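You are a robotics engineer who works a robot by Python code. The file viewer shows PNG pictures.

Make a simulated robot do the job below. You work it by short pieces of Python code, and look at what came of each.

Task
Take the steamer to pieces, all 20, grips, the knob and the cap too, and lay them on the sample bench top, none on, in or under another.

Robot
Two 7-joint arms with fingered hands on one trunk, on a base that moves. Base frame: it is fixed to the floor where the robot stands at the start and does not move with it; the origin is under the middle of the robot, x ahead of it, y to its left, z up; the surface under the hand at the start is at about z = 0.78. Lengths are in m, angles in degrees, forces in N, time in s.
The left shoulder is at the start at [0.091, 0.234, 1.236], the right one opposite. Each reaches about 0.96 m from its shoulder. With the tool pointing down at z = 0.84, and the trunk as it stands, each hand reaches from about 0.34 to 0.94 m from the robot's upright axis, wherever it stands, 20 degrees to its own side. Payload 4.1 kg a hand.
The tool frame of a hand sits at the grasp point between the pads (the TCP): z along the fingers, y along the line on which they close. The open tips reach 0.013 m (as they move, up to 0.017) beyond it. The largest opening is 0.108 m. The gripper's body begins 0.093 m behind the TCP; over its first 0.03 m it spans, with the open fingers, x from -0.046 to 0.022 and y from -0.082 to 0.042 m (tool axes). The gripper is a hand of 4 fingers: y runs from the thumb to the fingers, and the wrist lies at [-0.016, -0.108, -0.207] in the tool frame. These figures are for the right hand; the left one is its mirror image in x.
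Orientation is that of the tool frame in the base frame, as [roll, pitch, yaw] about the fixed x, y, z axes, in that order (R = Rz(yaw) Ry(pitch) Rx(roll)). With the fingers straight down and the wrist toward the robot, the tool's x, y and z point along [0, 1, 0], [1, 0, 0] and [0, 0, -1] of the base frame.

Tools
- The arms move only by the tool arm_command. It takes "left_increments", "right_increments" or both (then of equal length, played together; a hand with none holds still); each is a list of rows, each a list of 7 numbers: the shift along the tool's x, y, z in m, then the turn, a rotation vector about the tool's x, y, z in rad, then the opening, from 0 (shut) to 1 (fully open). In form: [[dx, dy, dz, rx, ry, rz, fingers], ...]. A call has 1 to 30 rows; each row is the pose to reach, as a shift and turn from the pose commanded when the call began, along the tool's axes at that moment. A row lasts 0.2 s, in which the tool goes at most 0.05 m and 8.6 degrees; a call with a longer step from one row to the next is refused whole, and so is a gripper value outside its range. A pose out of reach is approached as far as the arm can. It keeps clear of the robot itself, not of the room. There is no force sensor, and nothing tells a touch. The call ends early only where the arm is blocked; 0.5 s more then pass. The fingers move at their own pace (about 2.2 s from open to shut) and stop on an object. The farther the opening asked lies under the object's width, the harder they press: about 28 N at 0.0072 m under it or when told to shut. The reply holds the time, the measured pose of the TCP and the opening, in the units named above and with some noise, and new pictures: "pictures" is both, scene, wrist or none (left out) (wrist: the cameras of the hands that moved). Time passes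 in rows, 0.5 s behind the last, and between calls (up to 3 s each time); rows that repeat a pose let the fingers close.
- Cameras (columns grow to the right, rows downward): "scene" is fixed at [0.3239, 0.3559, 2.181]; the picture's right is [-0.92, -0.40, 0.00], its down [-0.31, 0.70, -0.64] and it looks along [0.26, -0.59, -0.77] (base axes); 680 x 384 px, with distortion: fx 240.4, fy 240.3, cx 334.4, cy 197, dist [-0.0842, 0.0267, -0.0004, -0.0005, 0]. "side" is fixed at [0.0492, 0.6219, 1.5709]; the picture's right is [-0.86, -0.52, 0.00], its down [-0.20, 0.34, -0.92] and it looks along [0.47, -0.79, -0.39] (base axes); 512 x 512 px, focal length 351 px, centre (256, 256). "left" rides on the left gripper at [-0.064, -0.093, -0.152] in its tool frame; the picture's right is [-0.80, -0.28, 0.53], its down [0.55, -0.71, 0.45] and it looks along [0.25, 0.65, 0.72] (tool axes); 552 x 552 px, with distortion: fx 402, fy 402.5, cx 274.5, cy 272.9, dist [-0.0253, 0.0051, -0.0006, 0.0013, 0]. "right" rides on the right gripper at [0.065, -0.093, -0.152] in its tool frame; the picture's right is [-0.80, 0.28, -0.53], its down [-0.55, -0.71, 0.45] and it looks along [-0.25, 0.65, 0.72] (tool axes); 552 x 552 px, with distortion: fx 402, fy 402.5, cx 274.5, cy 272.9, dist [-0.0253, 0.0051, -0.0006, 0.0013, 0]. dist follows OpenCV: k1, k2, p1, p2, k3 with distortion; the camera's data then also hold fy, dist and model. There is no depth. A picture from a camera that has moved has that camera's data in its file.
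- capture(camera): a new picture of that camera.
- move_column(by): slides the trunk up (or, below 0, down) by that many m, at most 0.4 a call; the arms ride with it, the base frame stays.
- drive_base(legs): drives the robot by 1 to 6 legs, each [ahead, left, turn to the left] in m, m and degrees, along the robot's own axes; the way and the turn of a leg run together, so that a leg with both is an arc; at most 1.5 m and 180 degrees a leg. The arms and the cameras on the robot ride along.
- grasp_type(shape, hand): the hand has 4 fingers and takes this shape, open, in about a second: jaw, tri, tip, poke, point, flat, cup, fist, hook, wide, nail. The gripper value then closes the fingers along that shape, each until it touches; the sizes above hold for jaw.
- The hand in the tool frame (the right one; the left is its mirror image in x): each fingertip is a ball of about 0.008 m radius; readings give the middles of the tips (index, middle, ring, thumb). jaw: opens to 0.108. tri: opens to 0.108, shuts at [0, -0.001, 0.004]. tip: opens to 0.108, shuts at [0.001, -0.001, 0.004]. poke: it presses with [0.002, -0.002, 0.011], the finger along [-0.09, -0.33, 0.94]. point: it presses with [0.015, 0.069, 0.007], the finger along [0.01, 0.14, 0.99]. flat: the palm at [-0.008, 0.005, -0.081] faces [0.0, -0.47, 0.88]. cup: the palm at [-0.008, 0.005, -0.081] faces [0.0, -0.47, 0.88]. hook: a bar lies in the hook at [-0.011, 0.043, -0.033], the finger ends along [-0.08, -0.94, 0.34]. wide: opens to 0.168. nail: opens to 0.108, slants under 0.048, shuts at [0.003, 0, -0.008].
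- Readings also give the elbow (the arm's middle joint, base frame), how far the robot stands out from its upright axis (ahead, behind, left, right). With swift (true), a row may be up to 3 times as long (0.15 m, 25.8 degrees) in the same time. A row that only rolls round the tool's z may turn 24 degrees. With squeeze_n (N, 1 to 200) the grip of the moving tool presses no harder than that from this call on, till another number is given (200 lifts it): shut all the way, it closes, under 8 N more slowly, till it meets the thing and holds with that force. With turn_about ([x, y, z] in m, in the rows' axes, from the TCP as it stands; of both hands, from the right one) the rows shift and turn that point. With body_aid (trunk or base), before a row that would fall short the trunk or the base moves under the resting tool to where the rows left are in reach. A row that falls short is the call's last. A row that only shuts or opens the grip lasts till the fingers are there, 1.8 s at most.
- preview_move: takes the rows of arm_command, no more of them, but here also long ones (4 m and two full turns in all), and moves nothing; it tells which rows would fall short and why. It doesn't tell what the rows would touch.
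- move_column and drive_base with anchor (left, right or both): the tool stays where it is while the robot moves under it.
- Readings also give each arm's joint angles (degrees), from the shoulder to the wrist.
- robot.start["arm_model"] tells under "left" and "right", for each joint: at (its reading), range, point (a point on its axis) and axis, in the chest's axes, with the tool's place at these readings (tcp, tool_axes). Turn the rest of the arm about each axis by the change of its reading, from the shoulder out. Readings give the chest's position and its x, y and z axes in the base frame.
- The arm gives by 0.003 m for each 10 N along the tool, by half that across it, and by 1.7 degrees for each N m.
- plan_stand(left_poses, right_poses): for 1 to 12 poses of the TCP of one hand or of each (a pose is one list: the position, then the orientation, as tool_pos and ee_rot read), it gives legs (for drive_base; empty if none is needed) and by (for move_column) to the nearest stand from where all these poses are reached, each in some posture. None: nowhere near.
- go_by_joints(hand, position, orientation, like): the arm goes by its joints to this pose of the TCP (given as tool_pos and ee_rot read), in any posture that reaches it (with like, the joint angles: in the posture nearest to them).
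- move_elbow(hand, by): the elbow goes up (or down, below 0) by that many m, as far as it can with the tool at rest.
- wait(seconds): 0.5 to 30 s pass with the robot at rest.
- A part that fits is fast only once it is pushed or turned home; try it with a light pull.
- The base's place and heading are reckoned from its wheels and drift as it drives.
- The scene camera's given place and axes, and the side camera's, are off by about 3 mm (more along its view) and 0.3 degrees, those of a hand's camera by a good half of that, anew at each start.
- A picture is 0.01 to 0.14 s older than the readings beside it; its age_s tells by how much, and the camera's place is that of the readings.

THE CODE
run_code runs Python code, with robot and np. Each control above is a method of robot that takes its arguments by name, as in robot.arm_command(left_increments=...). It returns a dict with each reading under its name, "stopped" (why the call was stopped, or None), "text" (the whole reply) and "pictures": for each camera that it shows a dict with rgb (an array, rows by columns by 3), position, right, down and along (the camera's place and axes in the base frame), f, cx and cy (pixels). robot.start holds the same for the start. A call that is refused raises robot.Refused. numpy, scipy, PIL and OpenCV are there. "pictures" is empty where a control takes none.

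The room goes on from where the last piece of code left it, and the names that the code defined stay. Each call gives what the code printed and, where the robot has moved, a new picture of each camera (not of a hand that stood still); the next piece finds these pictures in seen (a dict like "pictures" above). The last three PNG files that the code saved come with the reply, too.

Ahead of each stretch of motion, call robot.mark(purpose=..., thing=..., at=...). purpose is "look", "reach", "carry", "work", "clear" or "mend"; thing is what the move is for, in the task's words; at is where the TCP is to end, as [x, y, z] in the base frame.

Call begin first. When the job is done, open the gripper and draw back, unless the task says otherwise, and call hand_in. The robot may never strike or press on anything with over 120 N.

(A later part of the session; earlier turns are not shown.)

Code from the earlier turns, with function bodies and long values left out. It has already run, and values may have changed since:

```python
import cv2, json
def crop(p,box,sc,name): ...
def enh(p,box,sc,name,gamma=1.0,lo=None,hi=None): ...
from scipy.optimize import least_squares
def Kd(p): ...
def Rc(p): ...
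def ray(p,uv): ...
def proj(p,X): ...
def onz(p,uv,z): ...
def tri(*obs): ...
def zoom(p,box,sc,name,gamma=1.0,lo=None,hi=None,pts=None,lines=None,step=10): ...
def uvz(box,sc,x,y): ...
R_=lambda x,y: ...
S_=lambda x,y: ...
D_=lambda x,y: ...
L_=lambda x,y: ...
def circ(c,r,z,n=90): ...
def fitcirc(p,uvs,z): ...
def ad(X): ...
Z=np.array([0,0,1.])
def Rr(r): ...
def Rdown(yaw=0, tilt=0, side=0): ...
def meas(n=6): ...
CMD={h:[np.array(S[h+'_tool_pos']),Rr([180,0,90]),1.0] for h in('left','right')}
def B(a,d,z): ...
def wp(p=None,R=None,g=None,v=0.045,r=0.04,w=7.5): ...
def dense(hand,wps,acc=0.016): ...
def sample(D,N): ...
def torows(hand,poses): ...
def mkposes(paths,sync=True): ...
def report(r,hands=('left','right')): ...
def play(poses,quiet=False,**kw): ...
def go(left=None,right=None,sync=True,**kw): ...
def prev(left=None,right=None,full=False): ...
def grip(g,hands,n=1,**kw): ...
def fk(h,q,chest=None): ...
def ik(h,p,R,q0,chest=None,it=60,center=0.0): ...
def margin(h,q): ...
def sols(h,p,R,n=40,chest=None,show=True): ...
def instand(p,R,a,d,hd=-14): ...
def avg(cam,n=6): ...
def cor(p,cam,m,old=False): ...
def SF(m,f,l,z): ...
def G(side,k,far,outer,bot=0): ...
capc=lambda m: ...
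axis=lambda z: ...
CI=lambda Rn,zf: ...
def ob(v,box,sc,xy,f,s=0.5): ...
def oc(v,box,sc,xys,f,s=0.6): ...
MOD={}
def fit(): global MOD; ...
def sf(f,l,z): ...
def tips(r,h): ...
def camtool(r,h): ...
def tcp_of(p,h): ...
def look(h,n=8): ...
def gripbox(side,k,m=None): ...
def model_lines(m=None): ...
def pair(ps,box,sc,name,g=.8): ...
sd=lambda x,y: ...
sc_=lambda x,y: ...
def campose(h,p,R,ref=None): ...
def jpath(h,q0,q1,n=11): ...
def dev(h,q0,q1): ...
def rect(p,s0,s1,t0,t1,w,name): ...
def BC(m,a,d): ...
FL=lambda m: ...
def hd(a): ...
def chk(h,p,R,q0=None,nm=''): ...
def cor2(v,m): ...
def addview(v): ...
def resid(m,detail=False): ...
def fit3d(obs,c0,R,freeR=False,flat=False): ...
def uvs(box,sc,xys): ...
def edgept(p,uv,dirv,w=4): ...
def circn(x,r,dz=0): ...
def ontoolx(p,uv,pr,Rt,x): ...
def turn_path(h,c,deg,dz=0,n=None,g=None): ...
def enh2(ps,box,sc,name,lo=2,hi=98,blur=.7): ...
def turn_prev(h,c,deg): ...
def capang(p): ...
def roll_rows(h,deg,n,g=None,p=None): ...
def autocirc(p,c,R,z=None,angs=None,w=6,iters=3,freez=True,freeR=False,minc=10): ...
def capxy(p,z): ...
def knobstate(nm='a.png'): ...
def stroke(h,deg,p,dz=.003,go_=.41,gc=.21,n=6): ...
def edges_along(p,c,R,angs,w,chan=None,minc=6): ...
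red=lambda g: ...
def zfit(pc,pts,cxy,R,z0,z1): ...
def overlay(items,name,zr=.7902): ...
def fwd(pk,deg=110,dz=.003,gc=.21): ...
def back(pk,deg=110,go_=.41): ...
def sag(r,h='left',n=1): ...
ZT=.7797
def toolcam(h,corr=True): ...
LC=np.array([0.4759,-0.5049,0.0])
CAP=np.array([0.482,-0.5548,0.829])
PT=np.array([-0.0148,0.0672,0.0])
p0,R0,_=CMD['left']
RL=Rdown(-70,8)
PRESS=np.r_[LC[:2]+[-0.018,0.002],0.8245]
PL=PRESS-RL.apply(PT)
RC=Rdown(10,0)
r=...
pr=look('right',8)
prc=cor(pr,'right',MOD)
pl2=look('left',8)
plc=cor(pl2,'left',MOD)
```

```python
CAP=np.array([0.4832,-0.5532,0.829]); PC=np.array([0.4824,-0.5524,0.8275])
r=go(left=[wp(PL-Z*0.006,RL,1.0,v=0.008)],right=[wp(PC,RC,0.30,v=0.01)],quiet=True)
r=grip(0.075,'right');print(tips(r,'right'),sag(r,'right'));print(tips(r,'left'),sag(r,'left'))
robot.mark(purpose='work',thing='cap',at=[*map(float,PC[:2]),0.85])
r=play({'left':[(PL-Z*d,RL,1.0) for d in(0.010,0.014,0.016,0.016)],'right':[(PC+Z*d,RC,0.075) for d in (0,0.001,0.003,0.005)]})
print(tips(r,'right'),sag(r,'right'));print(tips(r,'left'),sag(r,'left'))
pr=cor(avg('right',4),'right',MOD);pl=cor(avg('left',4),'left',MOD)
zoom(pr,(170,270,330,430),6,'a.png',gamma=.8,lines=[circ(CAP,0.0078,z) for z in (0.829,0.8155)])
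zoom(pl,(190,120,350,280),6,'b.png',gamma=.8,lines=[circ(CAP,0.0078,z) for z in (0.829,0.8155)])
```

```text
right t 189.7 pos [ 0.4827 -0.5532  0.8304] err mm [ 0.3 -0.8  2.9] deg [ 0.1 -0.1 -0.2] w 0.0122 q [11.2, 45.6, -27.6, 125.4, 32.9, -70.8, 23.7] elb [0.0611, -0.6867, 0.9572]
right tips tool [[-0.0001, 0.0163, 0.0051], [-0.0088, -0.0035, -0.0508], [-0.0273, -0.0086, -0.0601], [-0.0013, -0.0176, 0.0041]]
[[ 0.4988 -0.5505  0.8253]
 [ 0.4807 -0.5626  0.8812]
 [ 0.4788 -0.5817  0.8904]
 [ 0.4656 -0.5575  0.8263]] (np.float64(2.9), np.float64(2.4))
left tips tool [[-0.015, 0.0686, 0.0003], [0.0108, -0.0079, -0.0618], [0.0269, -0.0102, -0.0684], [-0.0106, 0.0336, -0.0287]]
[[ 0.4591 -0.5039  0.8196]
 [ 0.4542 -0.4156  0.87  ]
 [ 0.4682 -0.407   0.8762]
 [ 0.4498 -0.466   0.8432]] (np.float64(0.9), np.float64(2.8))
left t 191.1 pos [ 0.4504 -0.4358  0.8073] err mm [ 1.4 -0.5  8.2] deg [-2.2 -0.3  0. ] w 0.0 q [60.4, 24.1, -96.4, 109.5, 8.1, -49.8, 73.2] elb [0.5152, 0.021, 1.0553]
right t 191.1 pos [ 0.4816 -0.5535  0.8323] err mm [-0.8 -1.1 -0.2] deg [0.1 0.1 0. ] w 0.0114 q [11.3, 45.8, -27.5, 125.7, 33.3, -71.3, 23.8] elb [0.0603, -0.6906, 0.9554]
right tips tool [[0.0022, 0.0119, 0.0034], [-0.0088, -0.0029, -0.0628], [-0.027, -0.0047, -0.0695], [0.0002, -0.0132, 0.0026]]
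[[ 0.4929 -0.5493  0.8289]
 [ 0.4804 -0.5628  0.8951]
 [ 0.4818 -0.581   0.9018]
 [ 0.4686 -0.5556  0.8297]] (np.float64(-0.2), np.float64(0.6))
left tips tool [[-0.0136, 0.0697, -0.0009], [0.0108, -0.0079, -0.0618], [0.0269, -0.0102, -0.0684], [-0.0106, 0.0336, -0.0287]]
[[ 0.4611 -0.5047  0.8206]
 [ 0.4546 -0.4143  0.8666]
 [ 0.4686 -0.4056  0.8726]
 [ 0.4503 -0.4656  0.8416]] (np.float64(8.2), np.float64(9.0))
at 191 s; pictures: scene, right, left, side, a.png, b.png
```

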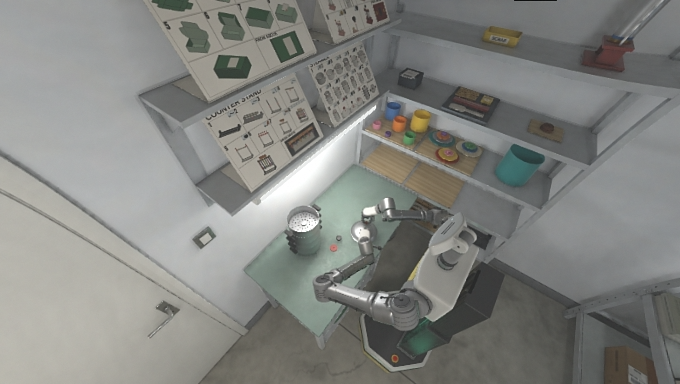

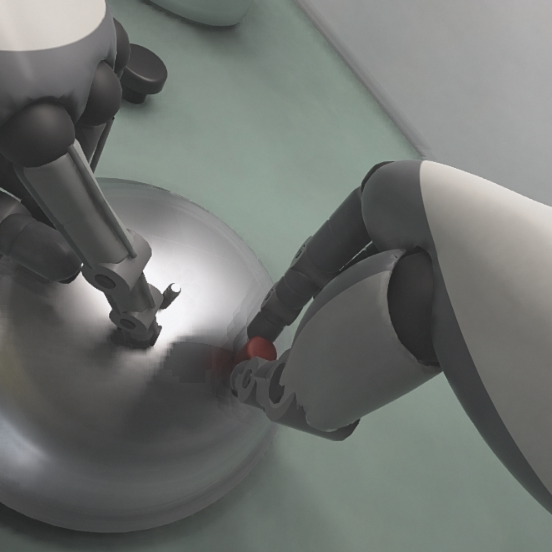

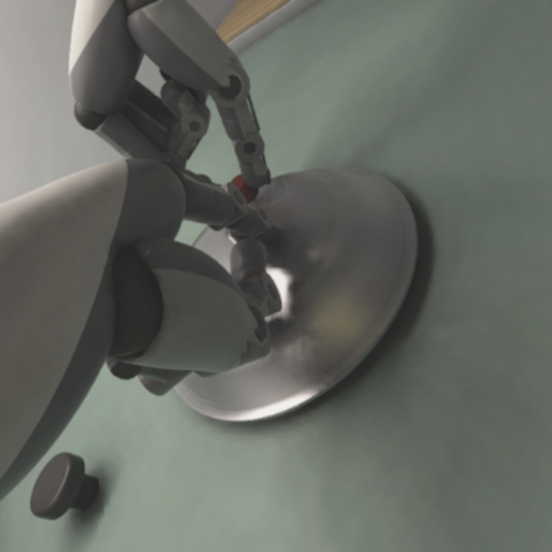

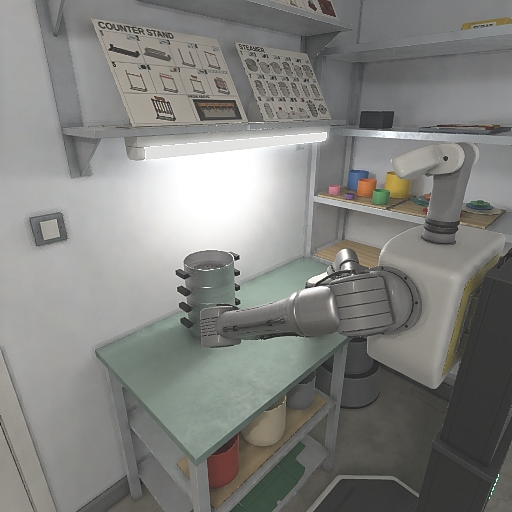

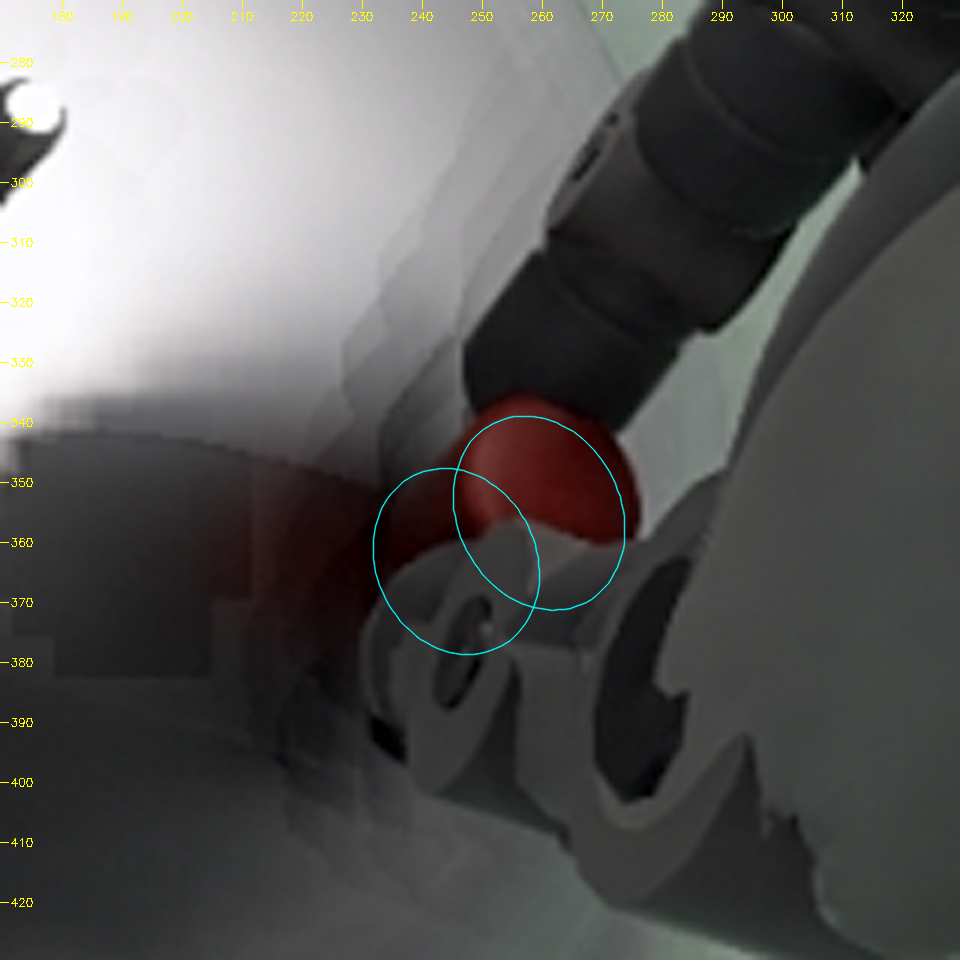

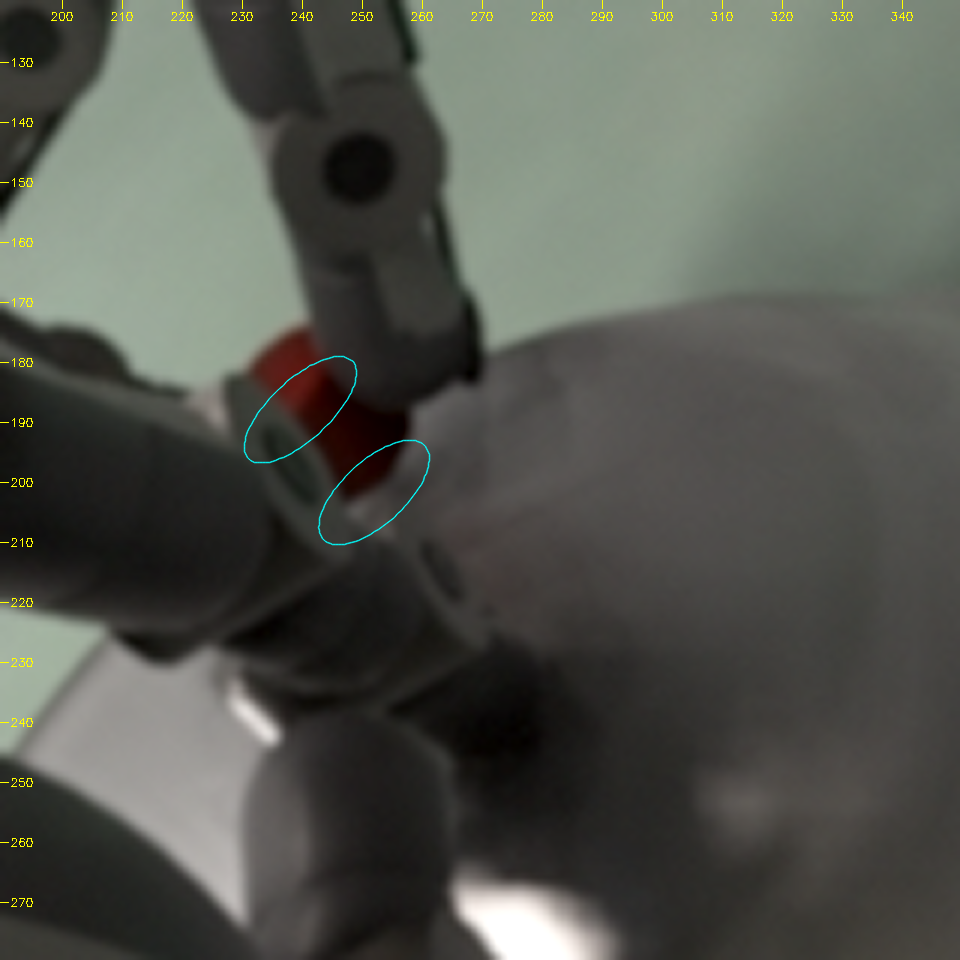

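```python
r=play({'right':[(PC+Z*d,RC,0.085) for d in (0.008,0.012)]})
print(tips(r,'right'),sag(r,'right'))
pr=cor(avg('right',4),'right',MOD);pl=cor(avg('left',4),'left',MOD)
zoom(pr,(170,270,330,430),6,'a.png',gamma=.8,lines=[circ(CAP,0.0078,z) for z in (0.829,0.8155)])
zoom(pl,(190,120,350,280),6,'b.png',gamma=.8,lines=[circ(CAP,0.0078,z) for z in (0.829,0.8155)])
```

```text
right t 192.2 pos [ 0.4831 -0.5523  0.8402] err mm [0.7 0.1 0.7] deg [0.1 0.1 0. ] w 0.0122 q [11.8, 46.2, -27.2, 126.3, 33.9, -72.1, 24.2] elb [0.0631, -0.6924, 0.96]
right tips tool [[0.0022, 0.0119, 0.0034], [-0.0088, -0.0029, -0.0628], [-0.0265, -0.0044, -0.0714], [0.0003, -0.0143, 0.0025]]
[[ 0.4944 -0.5481  0.8368]
 [ 0.4819 -0.5616  0.903 ]
 [ 0.4835 -0.5793  0.9116]
 [ 0.469  -0.5545  0.8377]] (np.float64(0.7), np.float64(-0.2))
at 192 s; pictures: scene, right, side, a.png, b.png
```

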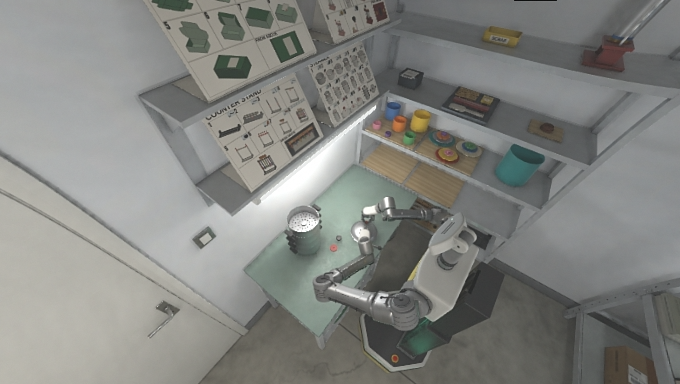

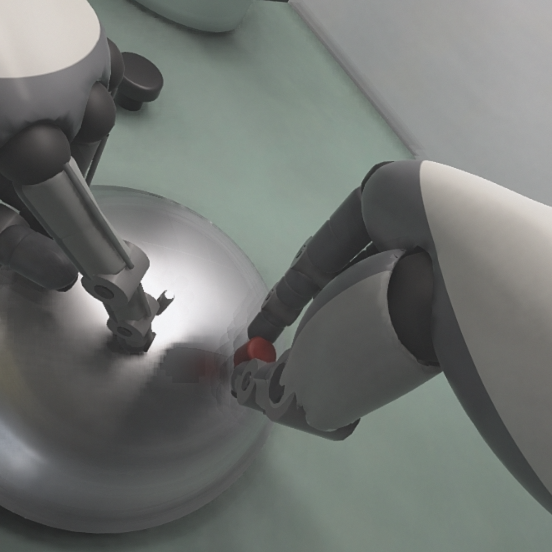

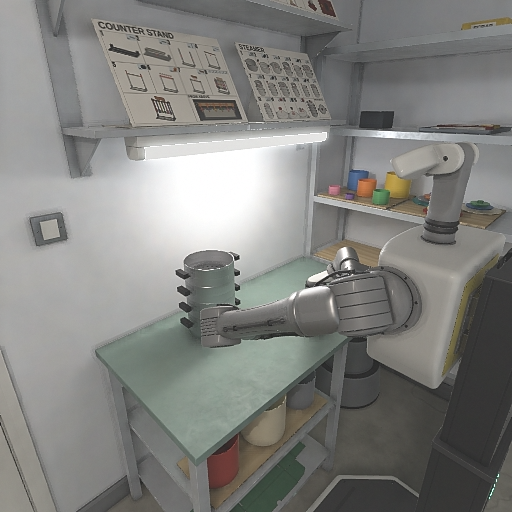

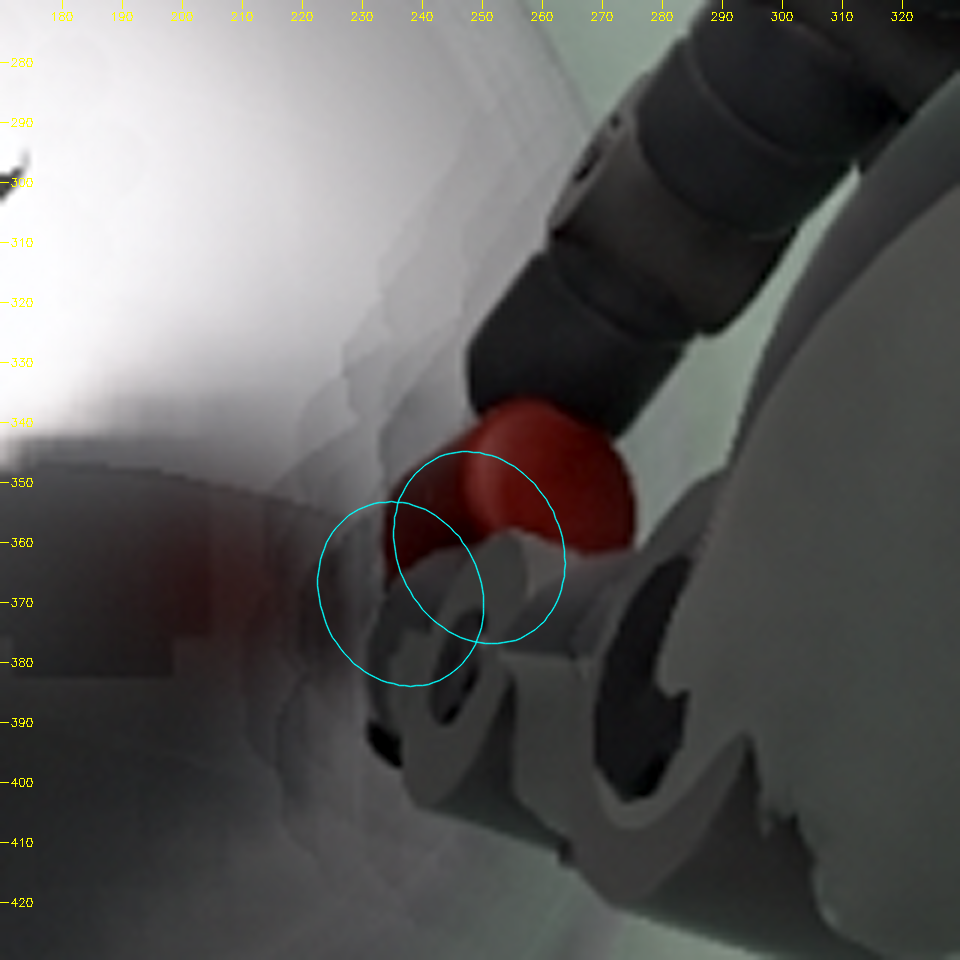

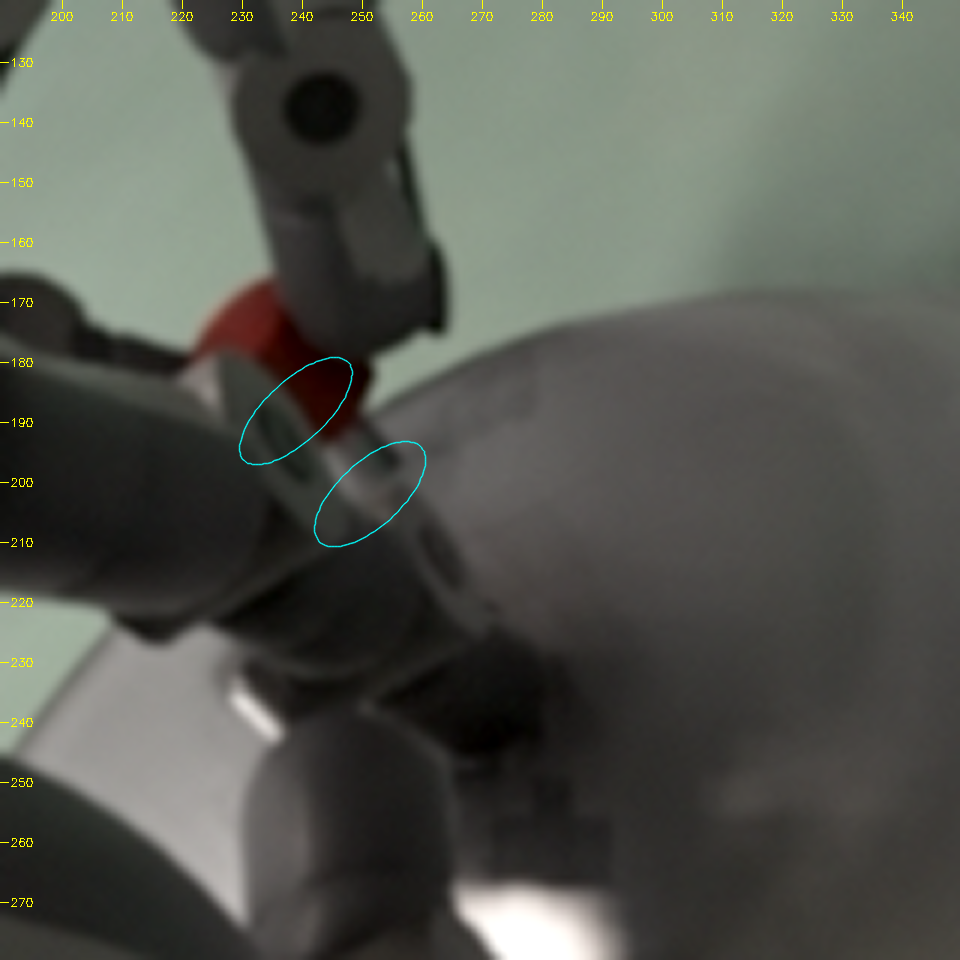

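```python
AX=np.array([MOD['cx'],MOD['cy'],0.0])
for yaw in(-15,-30,-45):
    for t in (0,8):
        R=Rdown(yaw,t);chk('left',AX+Z*1.11,R,nm=f'above {yaw} {t}');chk('left',AX+Z*1.02,R,nm='   in');chk('left',B(.11,.47,.80),R,nm='   place')
```

```text
above -15 0 left e 0.0 [ 92.  45. -80.  93.  64. -72.  73.] m 43 elb [0.09 0.1  1.3 ] wr [0.36 0.31 1.32]
   in left e 0.0 [ 82.  42. -79.  93.  53. -70.  76.] m 45 elb [0.09 0.1  1.24] wr [0.36 0.31 1.23]
   place left e 0.0 [ 59.  46. -78.  63.  54. -36.  48.] m 61 elb [0.02 0.05 1.12] wr [0.09 0.36 1.01]
above -15 8 left e 0.0 [ 88.  46. -78.  99.  51. -72.  79.] m 43 elb [0.07 0.09 1.28] wr [0.36 0.28 1.3 ]
   in left e 0.0 [ 77.  43. -77.  97.  40. -71.  81.] m 44 elb [0.07 0.09 1.21] wr [0.36 0.28 1.21]
   place left e 0.0 [ 54.  49. -76.  67.  36. -31.  62.] m 65 elb [-0.    0.02  1.1 ] wr [0.09 0.33 0.99]
above -30 0 left e 0.0 [ 90.  47. -78.  93.  68. -64.  56.] m 51 elb [0.07 0.09 1.3 ] wr [0.33 0.32 1.32]
   in left e 0.0 [ 81.  44. -78.  93.  58. -60.  60.] m 51 elb [0.07 0.1  1.24] wr [0.33 0.32 1.23]
   place left e 0.0 [ 62.  47. -81.  59.  76. -29.  18.] m 57 elb [0.02 0.05 1.13] wr [0.07 0.37 1.01]
above -30 8 left e 0.0 [ 86.  49. -76.  99.  56. -61.  63.] m 45 elb [0.05 0.08 1.28] wr [0.33 0.29 1.3 ]
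   in left e 0.0 [ 76.  46. -76.  98.  45. -58.  66.] m 46 elb [0.05 0.08 1.21] wr [0.33 0.29 1.21]
   place left e 0.0 [ 63.  51. -92.  65.  58. -14.  41.] m 55 elb [-0.    0.04  1.14] wr [0.06 0.34 0.99]
above -45 0 left e 0.0 [ 90.  48. -77.  90.  78. -57.  37.] m 54 elb [0.07 0.09 1.3 ] wr [0.31 0.33 1.32]
   in left e 0.0 [ 82.  46. -79.  91.  68. -51.  40.] m 53 elb [0.06 0.09 1.25] wr [0.31 0.33 1.23]
   place left e 0.0 [  66.   41. -106.   26.  -18.   36.  114.] m 24 elb [0.06 0.07 1.12] wr [0.04 0.39 1.01]
above -45 8 left e 0.0 [ 86.  52. -77.  97.  67. -50.  44.] m 47 elb [0.04 0.08 1.29] wr [0.29 0.31 1.3 ]
   in left e 0.0 [ 78.  49. -78.  96.  56. -46.  48.] m 48 elb [0.04 0.08 1.23] wr [0.29 0.31 1.21]
   place left e 0.0 [  65.   46. -108.   41.    3.   24.   97.] m 39 elb [0.02 0.06 1.13] wr [0.03 0.36 0.99]
at 192 s; pictures: none, as the robot has not moved
```

```python
CP=B(.80,.29,0.7945)
robot.mark(purpose='carry',thing='cap',at=[*map(float,CP)])
go(right=[wp(PC+Z*0.04,RC,0.085,v=0.015)],left=[wp(PL+Z*0.02,RL,1.0,v=0.015,r=0.01),wp(PL+Z*0.07+[0.02,0.02,0],Rdown(-62,7),1.0)],quiet=True)
robot.grasp_type(shape='tri',hand='left'); CMD['left'][2]=1.0
RP=Rdown(-20,0); RCP=Rdown(15,0)
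r=go(right=[wp(CP+Z*0.06,RCP,0.085,v=0.03),wp(CP+Z*0.008,RCP,0.085,v=0.012)],
     left=[wp(np.array([0.60,-0.30,1.10]),Rdown(-35,3),0.75,r=0.08),wp(AX+Z*1.105,RP,0.55)],sync=False)
print(tips(r,'right'),tips(r,'left'))
pr=cor(avg('right',4),'right',MOD)
zoom(pr,(170,270,330,430),6,'a.png',gamma=.8)
```

```text
left t 197.9 pos [ 0.7898 -0.2784  1.1042] err mm [ 0.  -0.5 -0.8] deg [ 0.3  0.1 -0.2] w 0.0587 q [89.3, 46.0, -77.0, 94.4, 63.3, -70.6, 67.8] elb [0.5539, 0.0925, 1.2894]
right t 197.9 pos [ 0.5633 -0.6569  0.8024] err mm [ 0.2 -0.9 -0.1] deg [0.3 0.2 0. ] w 0.0126 q [21.5, 47.6, -25.4, 100.9, 51.5, -60.4, 1.7] elb [0.1169, -0.7095, 0.9874]
right tips tool [[0.0022, 0.0119, 0.0034], [-0.0088, -0.0029, -0.0628], [-0.0265, -0.0044, -0.0714], [0.0003, -0.0143, 0.0025]]
left tips tool [[-0.009, 0.0363, 0.0045], [0.0098, 0.0368, 0.0044], [0.0267, -0.008, -0.0599], [0.0042, -0.0381, 0.003]]
[[ 0.5742 -0.6517  0.799 ]
 [ 0.563  -0.6664  0.8652]
 [ 0.5661 -0.684   0.8737]
 [ 0.5494 -0.6603  0.7999]] [[ 0.8208 -0.2994  1.0995]
 [ 0.8277 -0.2819  1.0997]
 [ 0.7916 -0.2508  1.1642]
 [ 0.7555 -0.2613  1.1013]]
at 198 s; pictures: scene, right, left, side, a.png
```

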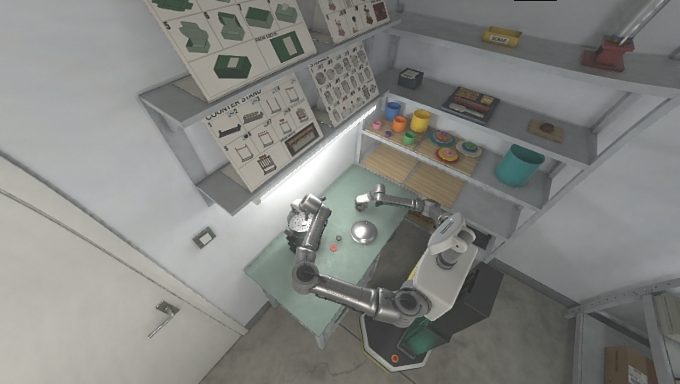

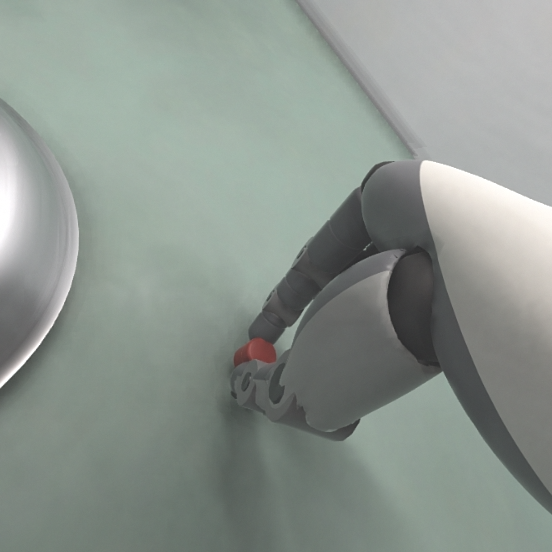

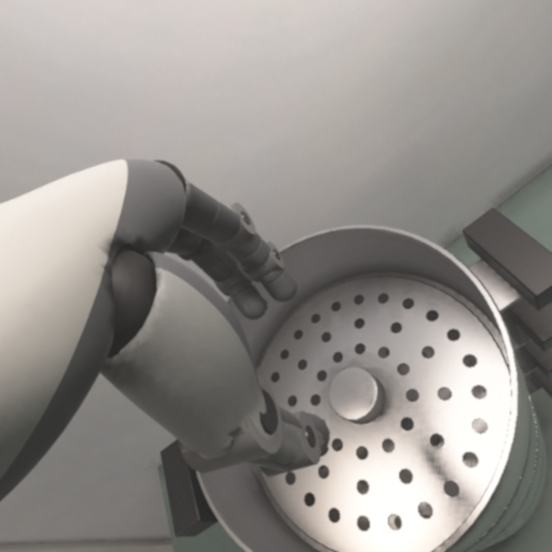

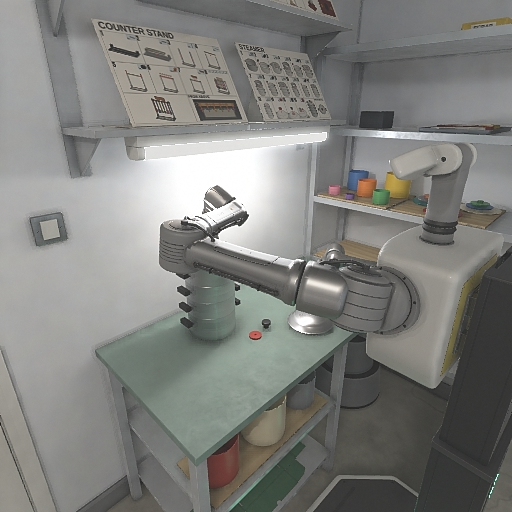

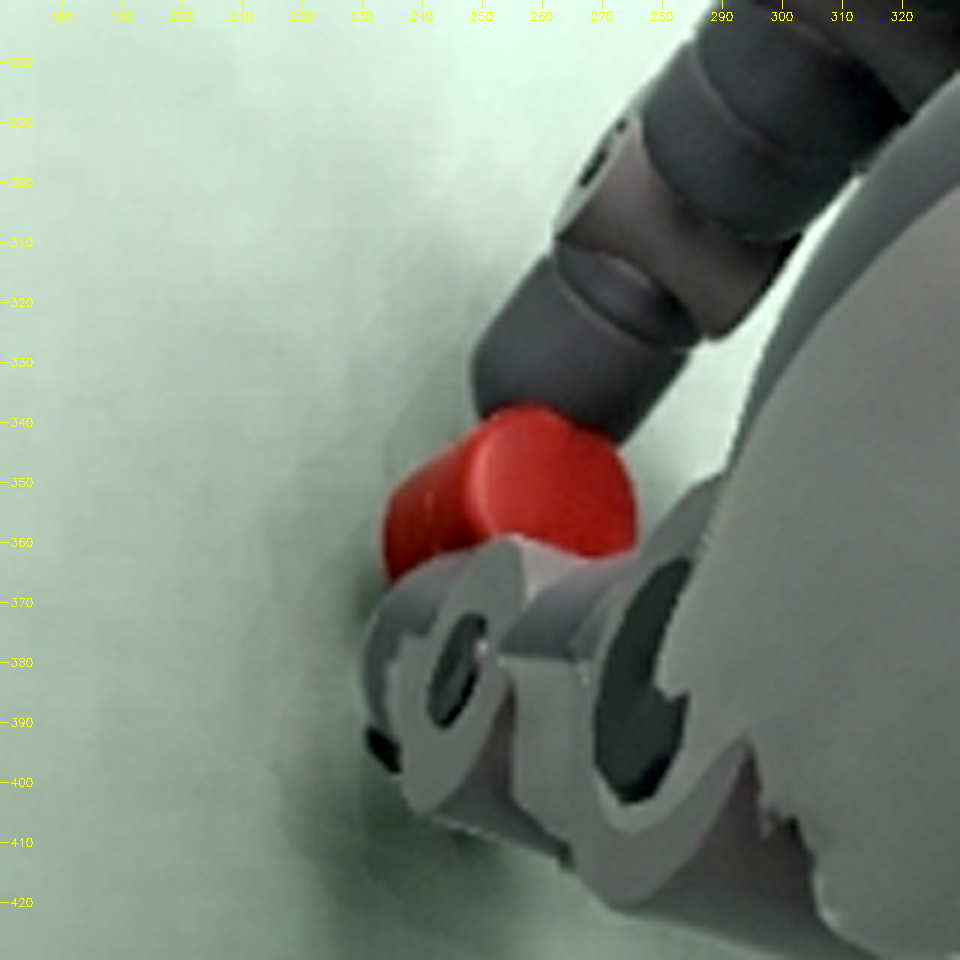

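```python
p=look('left',10); P1=cor(p,'left',MOD)
rim=autocirc(P1,AX+Z*1.068,0.0884,angs=np.r_[np.arange(-200,20,3)],w=6);print('rim',rim)
zoom(P1,(150,190,552,552),2.8,'a.png',step=20,lines=[circ(rim[0],0.0884,rim[0][2])]+gripbox(1,0)+gripbox(-1,0))
zoom(P1,(310,350,400,440),10,'b.png')
```

```text
left tcp [ 0.7907 -0.2791  1.1044] err mm [ 0.9 -1.2 -0.6] deg [ 0.2   0.17 -0.24]
rim (array([ 0.79  , -0.2785,  1.069 ,  0.0884]), 58, 49)
at 198 s; pictures: a.png, b.png
```

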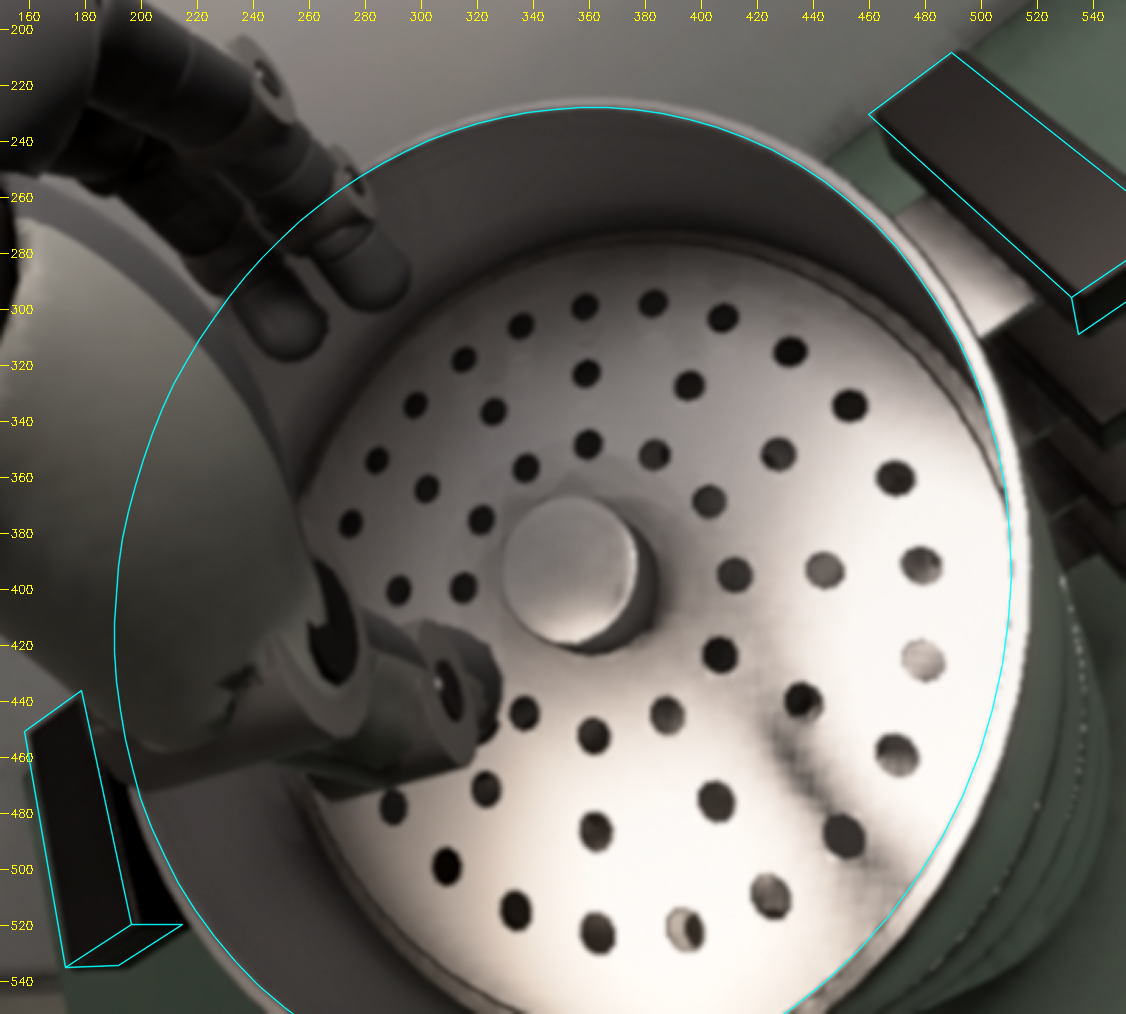

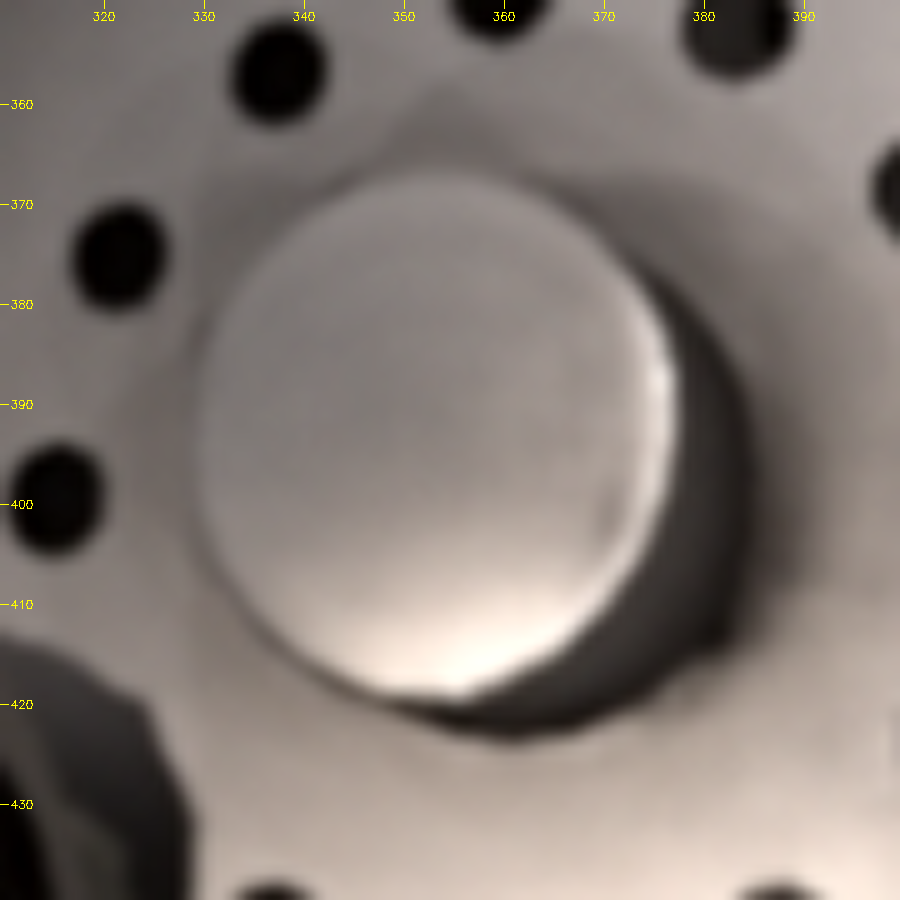

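```python
def axfit(p,uvs_,ax):
    # circle about the vertical axis ax through image points: returns z,R,rms
    o=np.array(p['position']);rays=np.array([ray(p,u)[1] for u in uvs_])
    def f(x):
        X=o+rays*((x[0]-o[2])/rays[:,2])[:,None];return (np.linalg.norm(X[:,:2]-ax[:2],axis=1)-x[1])*1e3
    s=least_squares(f,[1.02,0.03],x_scale=1e-3);return np.round(s.x,4),round(float(np.sqrt(np.mean(s.fun**2))),2)
AX=np.array([0.790,-0.2785,0])
z10=lambda x,y:(310+(x+.5)/10-.5,350+(y+.5)/10-.5)
print('boss top',axfit(P1,[z10(*q) for q in[(440,172),(600,238),(680,400),(620,600),(470,702),(300,660),(195,480),(215,320),(320,210)]],AX))
print('boss bot',axfit(P1,[z10(*q) for q in[(690,308),(752,450),(735,590),(620,715),(510,742),(420,720)]],AX))
z28=lambda x,y:(150+(x+.5)/2.8-.5,190+(y+.5)/2.8-.5)
print('holes out',axfit(P1,[z28(*q) for q in[(350,524),(377,460),(415,405),(464,359),(521,325),(585,306),(653,303),(723,318),(790,351),(850,405),(896,478),(921,565),(923,660),(897,755),(843,836),(771,896),(685,929),(597,933),(516,911),(446,866),(393,807)]],AX))
print('holes in',axfit(P1,[z28(*q) for q in[(463,588),(481,520),(526,468),(588,444),(654,454),(709,501),(735,575),(720,654),(667,715),(594,736),(524,713)]],AX))
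print('plate edge',axfit(P1,[z28(*q) for q in[(700,246),(790,270),(880,325),(950,400),(340,830),(400,915),(480,980)]],AX))
print('rim out',axfit(P1,[z28(*q) for q in[(590,98),(740,122),(860,190),(960,300),(1028,560),(1000,750),(900,925),(400,140),(150,830),(240,985)]],AX))
print('rim in',axfit(P1,[z28(*q) for q in[(590,109),(740,133),(860,205),(950,310),(1010,560),(980,750),(890,908),(400,152),(160,830),(250,985)]],AX))
```

```text
boss top (array([1.0227, 0.0159]), 0.17)
boss bot (array([1.0091, 0.0158]), 0.11)
holes out (array([1.0094, 0.0686]), 0.1)
holes in (array([1.0093, 0.0323]), 0.05)
plate edge (array([1.0044, 0.0858]), 0.94)
rim out (array([1.0693, 0.0906]), 0.81)
rim in (array([1.0687, 0.0886]), 0.74)
at 198 s; pictures: none, as the robot has not moved
```

```python
PB=AX+[-0.0007,0.0,1.0238]
robot.mark(purpose='reach',thing='top plate',at=[*map(float,PB)])
r=go(left=[wp(PB+Z*0.015,RP,0.46,v=0.03,r=0.01),wp(PB,RP,0.44,v=0.006)],right=[wp(np.r_[CP[:2],0.7943],RCP,0.085,v=0.004)],sync=False)
print(sag(r,'left'),sag(r,'right'))
r=play({'left':[(PB,RP,0.24)],'right':[(CMD['right'][0],RCP,0.33)]},squeeze_n=12)
print(tips(r,'left'),sag(r,'left'))
robot.mark(purpose='carry',thing='top plate',at=[*map(float,B(.11,.47,.80))])
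r=go(left=[wp(PB+Z*0.014,RP,0.24,v=0.006)],right=[wp(CP+Z*0.05,RCP,0.5,v=0.025)])
print(tips(r,'left'),sag(r,'left'))
p=cor(avg('left',6),'left',MOD)
zoom(p,(100,100,552,552),2.2,'a.png',step=20,lines=[circ(AX,0.0886,1.069),circ(AX,0.0686,1.0094),circ(AX,0.0686,1.0234)])
```

```text
left t 199.7 pos [ 0.7907 -0.2792  1.0245] err mm [ 1.4 -0.7  0.7] deg [ 0.4 -0.1 -0.1] w 0.0476 q [82.3, 43.9, -79.1, 94.7, 54.9, -66.9, 71.4] elb [0.5588, 0.0923, 1.2416]
right t 199.7 pos [ 0.5638 -0.6564  0.7932] err mm [ 0.7 -0.4 -1.1] deg [0.2 0.3 0. ] w 0.0126 q [21.3, 47.0, -25.8, 100.0, 51.1, -59.6, 1.2] elb [0.1207, -0.7019, 0.9835]
(np.float64(0.7), np.float64(0.5)) (np.float64(-1.1), np.float64(-0.7))
left t 201.4 pos [ 0.7909 -0.2792  1.0242] err mm [ 1.6 -0.7  0.4] deg [ 0.2 -0.1 -0.3] w 0.0269 q [82.2, 44.0, -79.1, 94.7, 54.9, -66.9, 71.4] elb [0.5588, 0.0923, 1.2416]
right t 201.4 pos [ 0.5639 -0.6564  0.7932] err mm [ 0.8 -0.4 -1.1] deg [0.2 0.3 0. ] w 0.037 q [21.3, 47.0, -25.8, 100.0, 51.1, -59.7, 1.2] elb [0.1207, -0.7019, 0.9835]
left tips tool [[-0.0089, 0.0188, 0.0039], [0.0089, 0.0195, 0.0034], [0.0267, -0.0066, -0.0676], [0.0008, -0.0223, 0.0036]]
[[ 0.8054 -0.2941  1.0203]
 [ 0.8123 -0.2776  1.0208]
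 [ 0.7939 -0.2521  1.0919]
 [ 0.7703 -0.2707  1.0206]] (np.float64(0.4), np.float64(0.1))
left t 202.9 pos [ 0.7897 -0.2792  1.0388] err mm [ 0.4 -0.7  1. ] deg [ 0.2 -0.1 -0.3] w 0.0269 q [83.2, 44.3, -78.5, 94.9, 56.1, -67.7, 70.9] elb [0.56, 0.0933, 1.2528]
right t 202.9 pos [ 0.5623 -0.6572  0.8444] err mm [-0.8 -1.2 -0.1] deg [0.3 0.2 0. ] w 0.0526 q [23.0, 49.8, -23.7, 104.7, 53.4, -64.4, 4.0] elb [0.122, -0.7175, 1.0049]
left tips tool [[-0.0097, 0.0196, 0.0039], [0.0094, 0.0208, 0.004], [0.0265, -0.0077, -0.0604], [0.0008, -0.0223, 0.0036]]
[[ 0.8047 -0.2951  1.0349]
 [ 0.8125 -0.2776  1.0348]
 [ 0.7916 -0.2519  1.0993]
 [ 0.7691 -0.2707  1.0352]] (np.float64(1.0), np.float64(1.2))
at 203 s; pictures: scene, right, left, side, a.png
```

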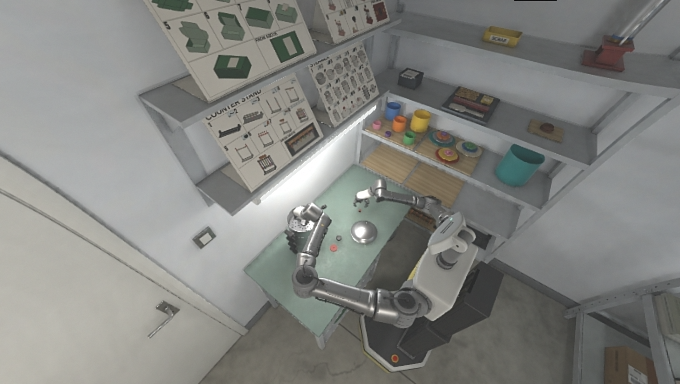

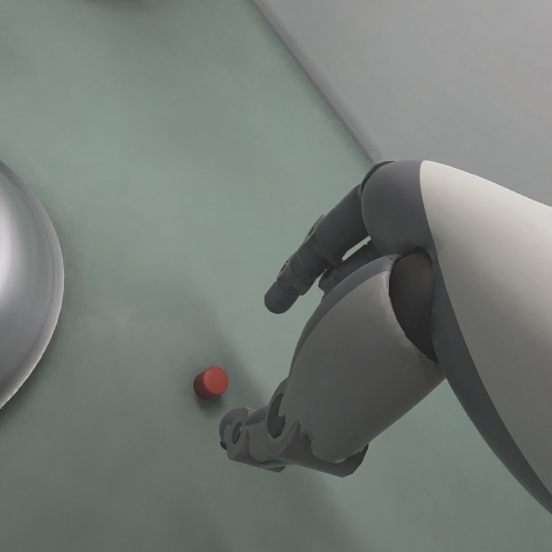

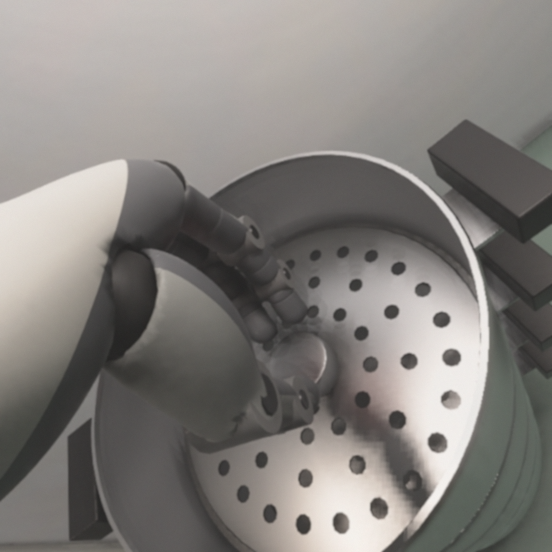

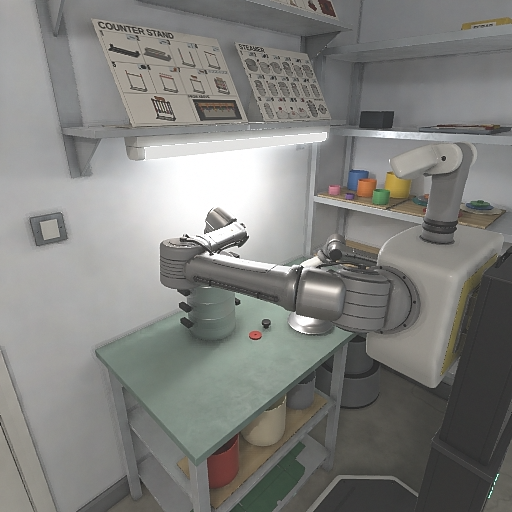

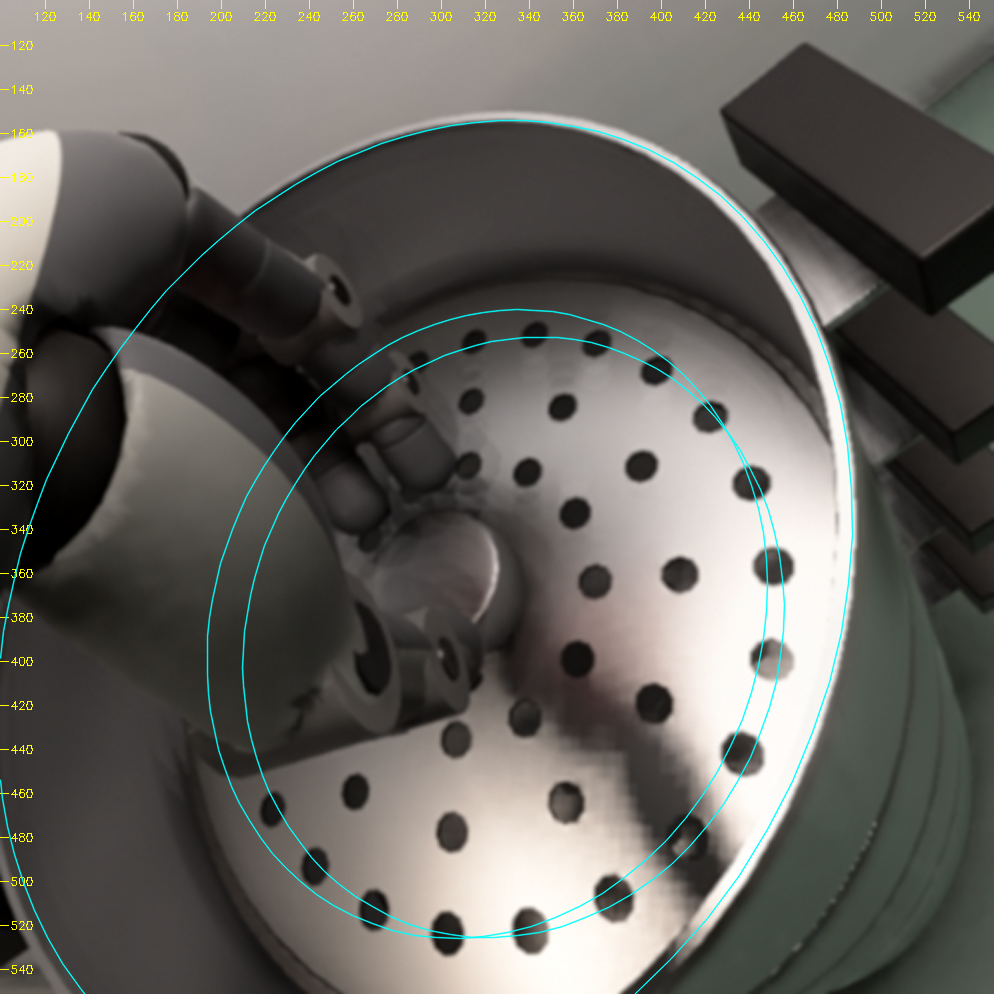

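```python
P2=p
def holes(p,ax,z,Rr_,tol=0.006):
    g=cv2.GaussianBlur(p['rgb'].astype(np.float32).mean(2),(0,0),.8);bg=cv2.medianBlur(g.astype(np.uint8),31).astype(np.float32)
    m=((g<bg*0.62)).astype(np.uint8);n,l,st,ce=cv2.connectedComponentsWithStats(m);out=[]
    for c,s in zip(ce[1:],st[1:]):
        if 35<s[4]<330 and .6<s[2]/s[3]<1.6 and s[4]/(s[2]*s[3])>.68:
            X=onz(p,c,z)
            if abs(np.linalg.norm(X[:2]-ax[:2])-Rr_)<tol: out.append(c)
    return np.array(out)
def multifit(sets,x0):
    RS=[(np.array(p['position']),np.array([ray(p,u)[1] for u in uv]),j) for p,uv,j in sets]
    def f(x):
        o_=[]
        for o,rays,j in RS:
            X=o+rays*((x[2]-o[2])/rays[:,2])[:,None];o_.append((np.linalg.norm(X[:,:2]-x[:2],axis=1)-x[3+j])*1e3)
        return np.concatenate(o_)
    s=least_squares(f,x0,x_scale=1e-3,loss='cauchy',f_scale=.3);return np.round(s.x,4),round(float(np.median(np.abs(s.fun))),2),len(s.fun)
S=[(q,holes(q,AX,1.009,R_),j) for q in(P1,P2) for j,R_ in enumerate((0.0686,0.0505,0.0323))];print([len(s[1]) for s in S])
print(multifit(S,[.79,-.2785,1.009,.0686,.0505,.0323]))
print(autocirc(P2,AX+Z*1.069,0.0886,angs=np.r_[np.arange(-130,20,3),np.arange(90,150,3)],w=3))
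ps=cor(avg('side',8),'side',MOD)
zoom(ps,(160,190,270,350),7,'a.png',lines=[circ(AX,0.0906,1.069),circ(AX,0.0906,ZT)])
zoom(P2,(230,280,360,430),7,'b.png',lines=[circ(AX,0.016,1.0227),circ(AX,0.016,1.0093)])
```

```text
[12, 11, 11, 13, 7, 5]
(array([ 0.7863, -0.2793,  1.0178,  0.0661,  0.0486,  0.0311]), 0.18, 59)
(array([ 0.7852, -0.2755,  1.0743,  0.0886]), 36, 29)
at 203 s; pictures: a.png, b.png
```

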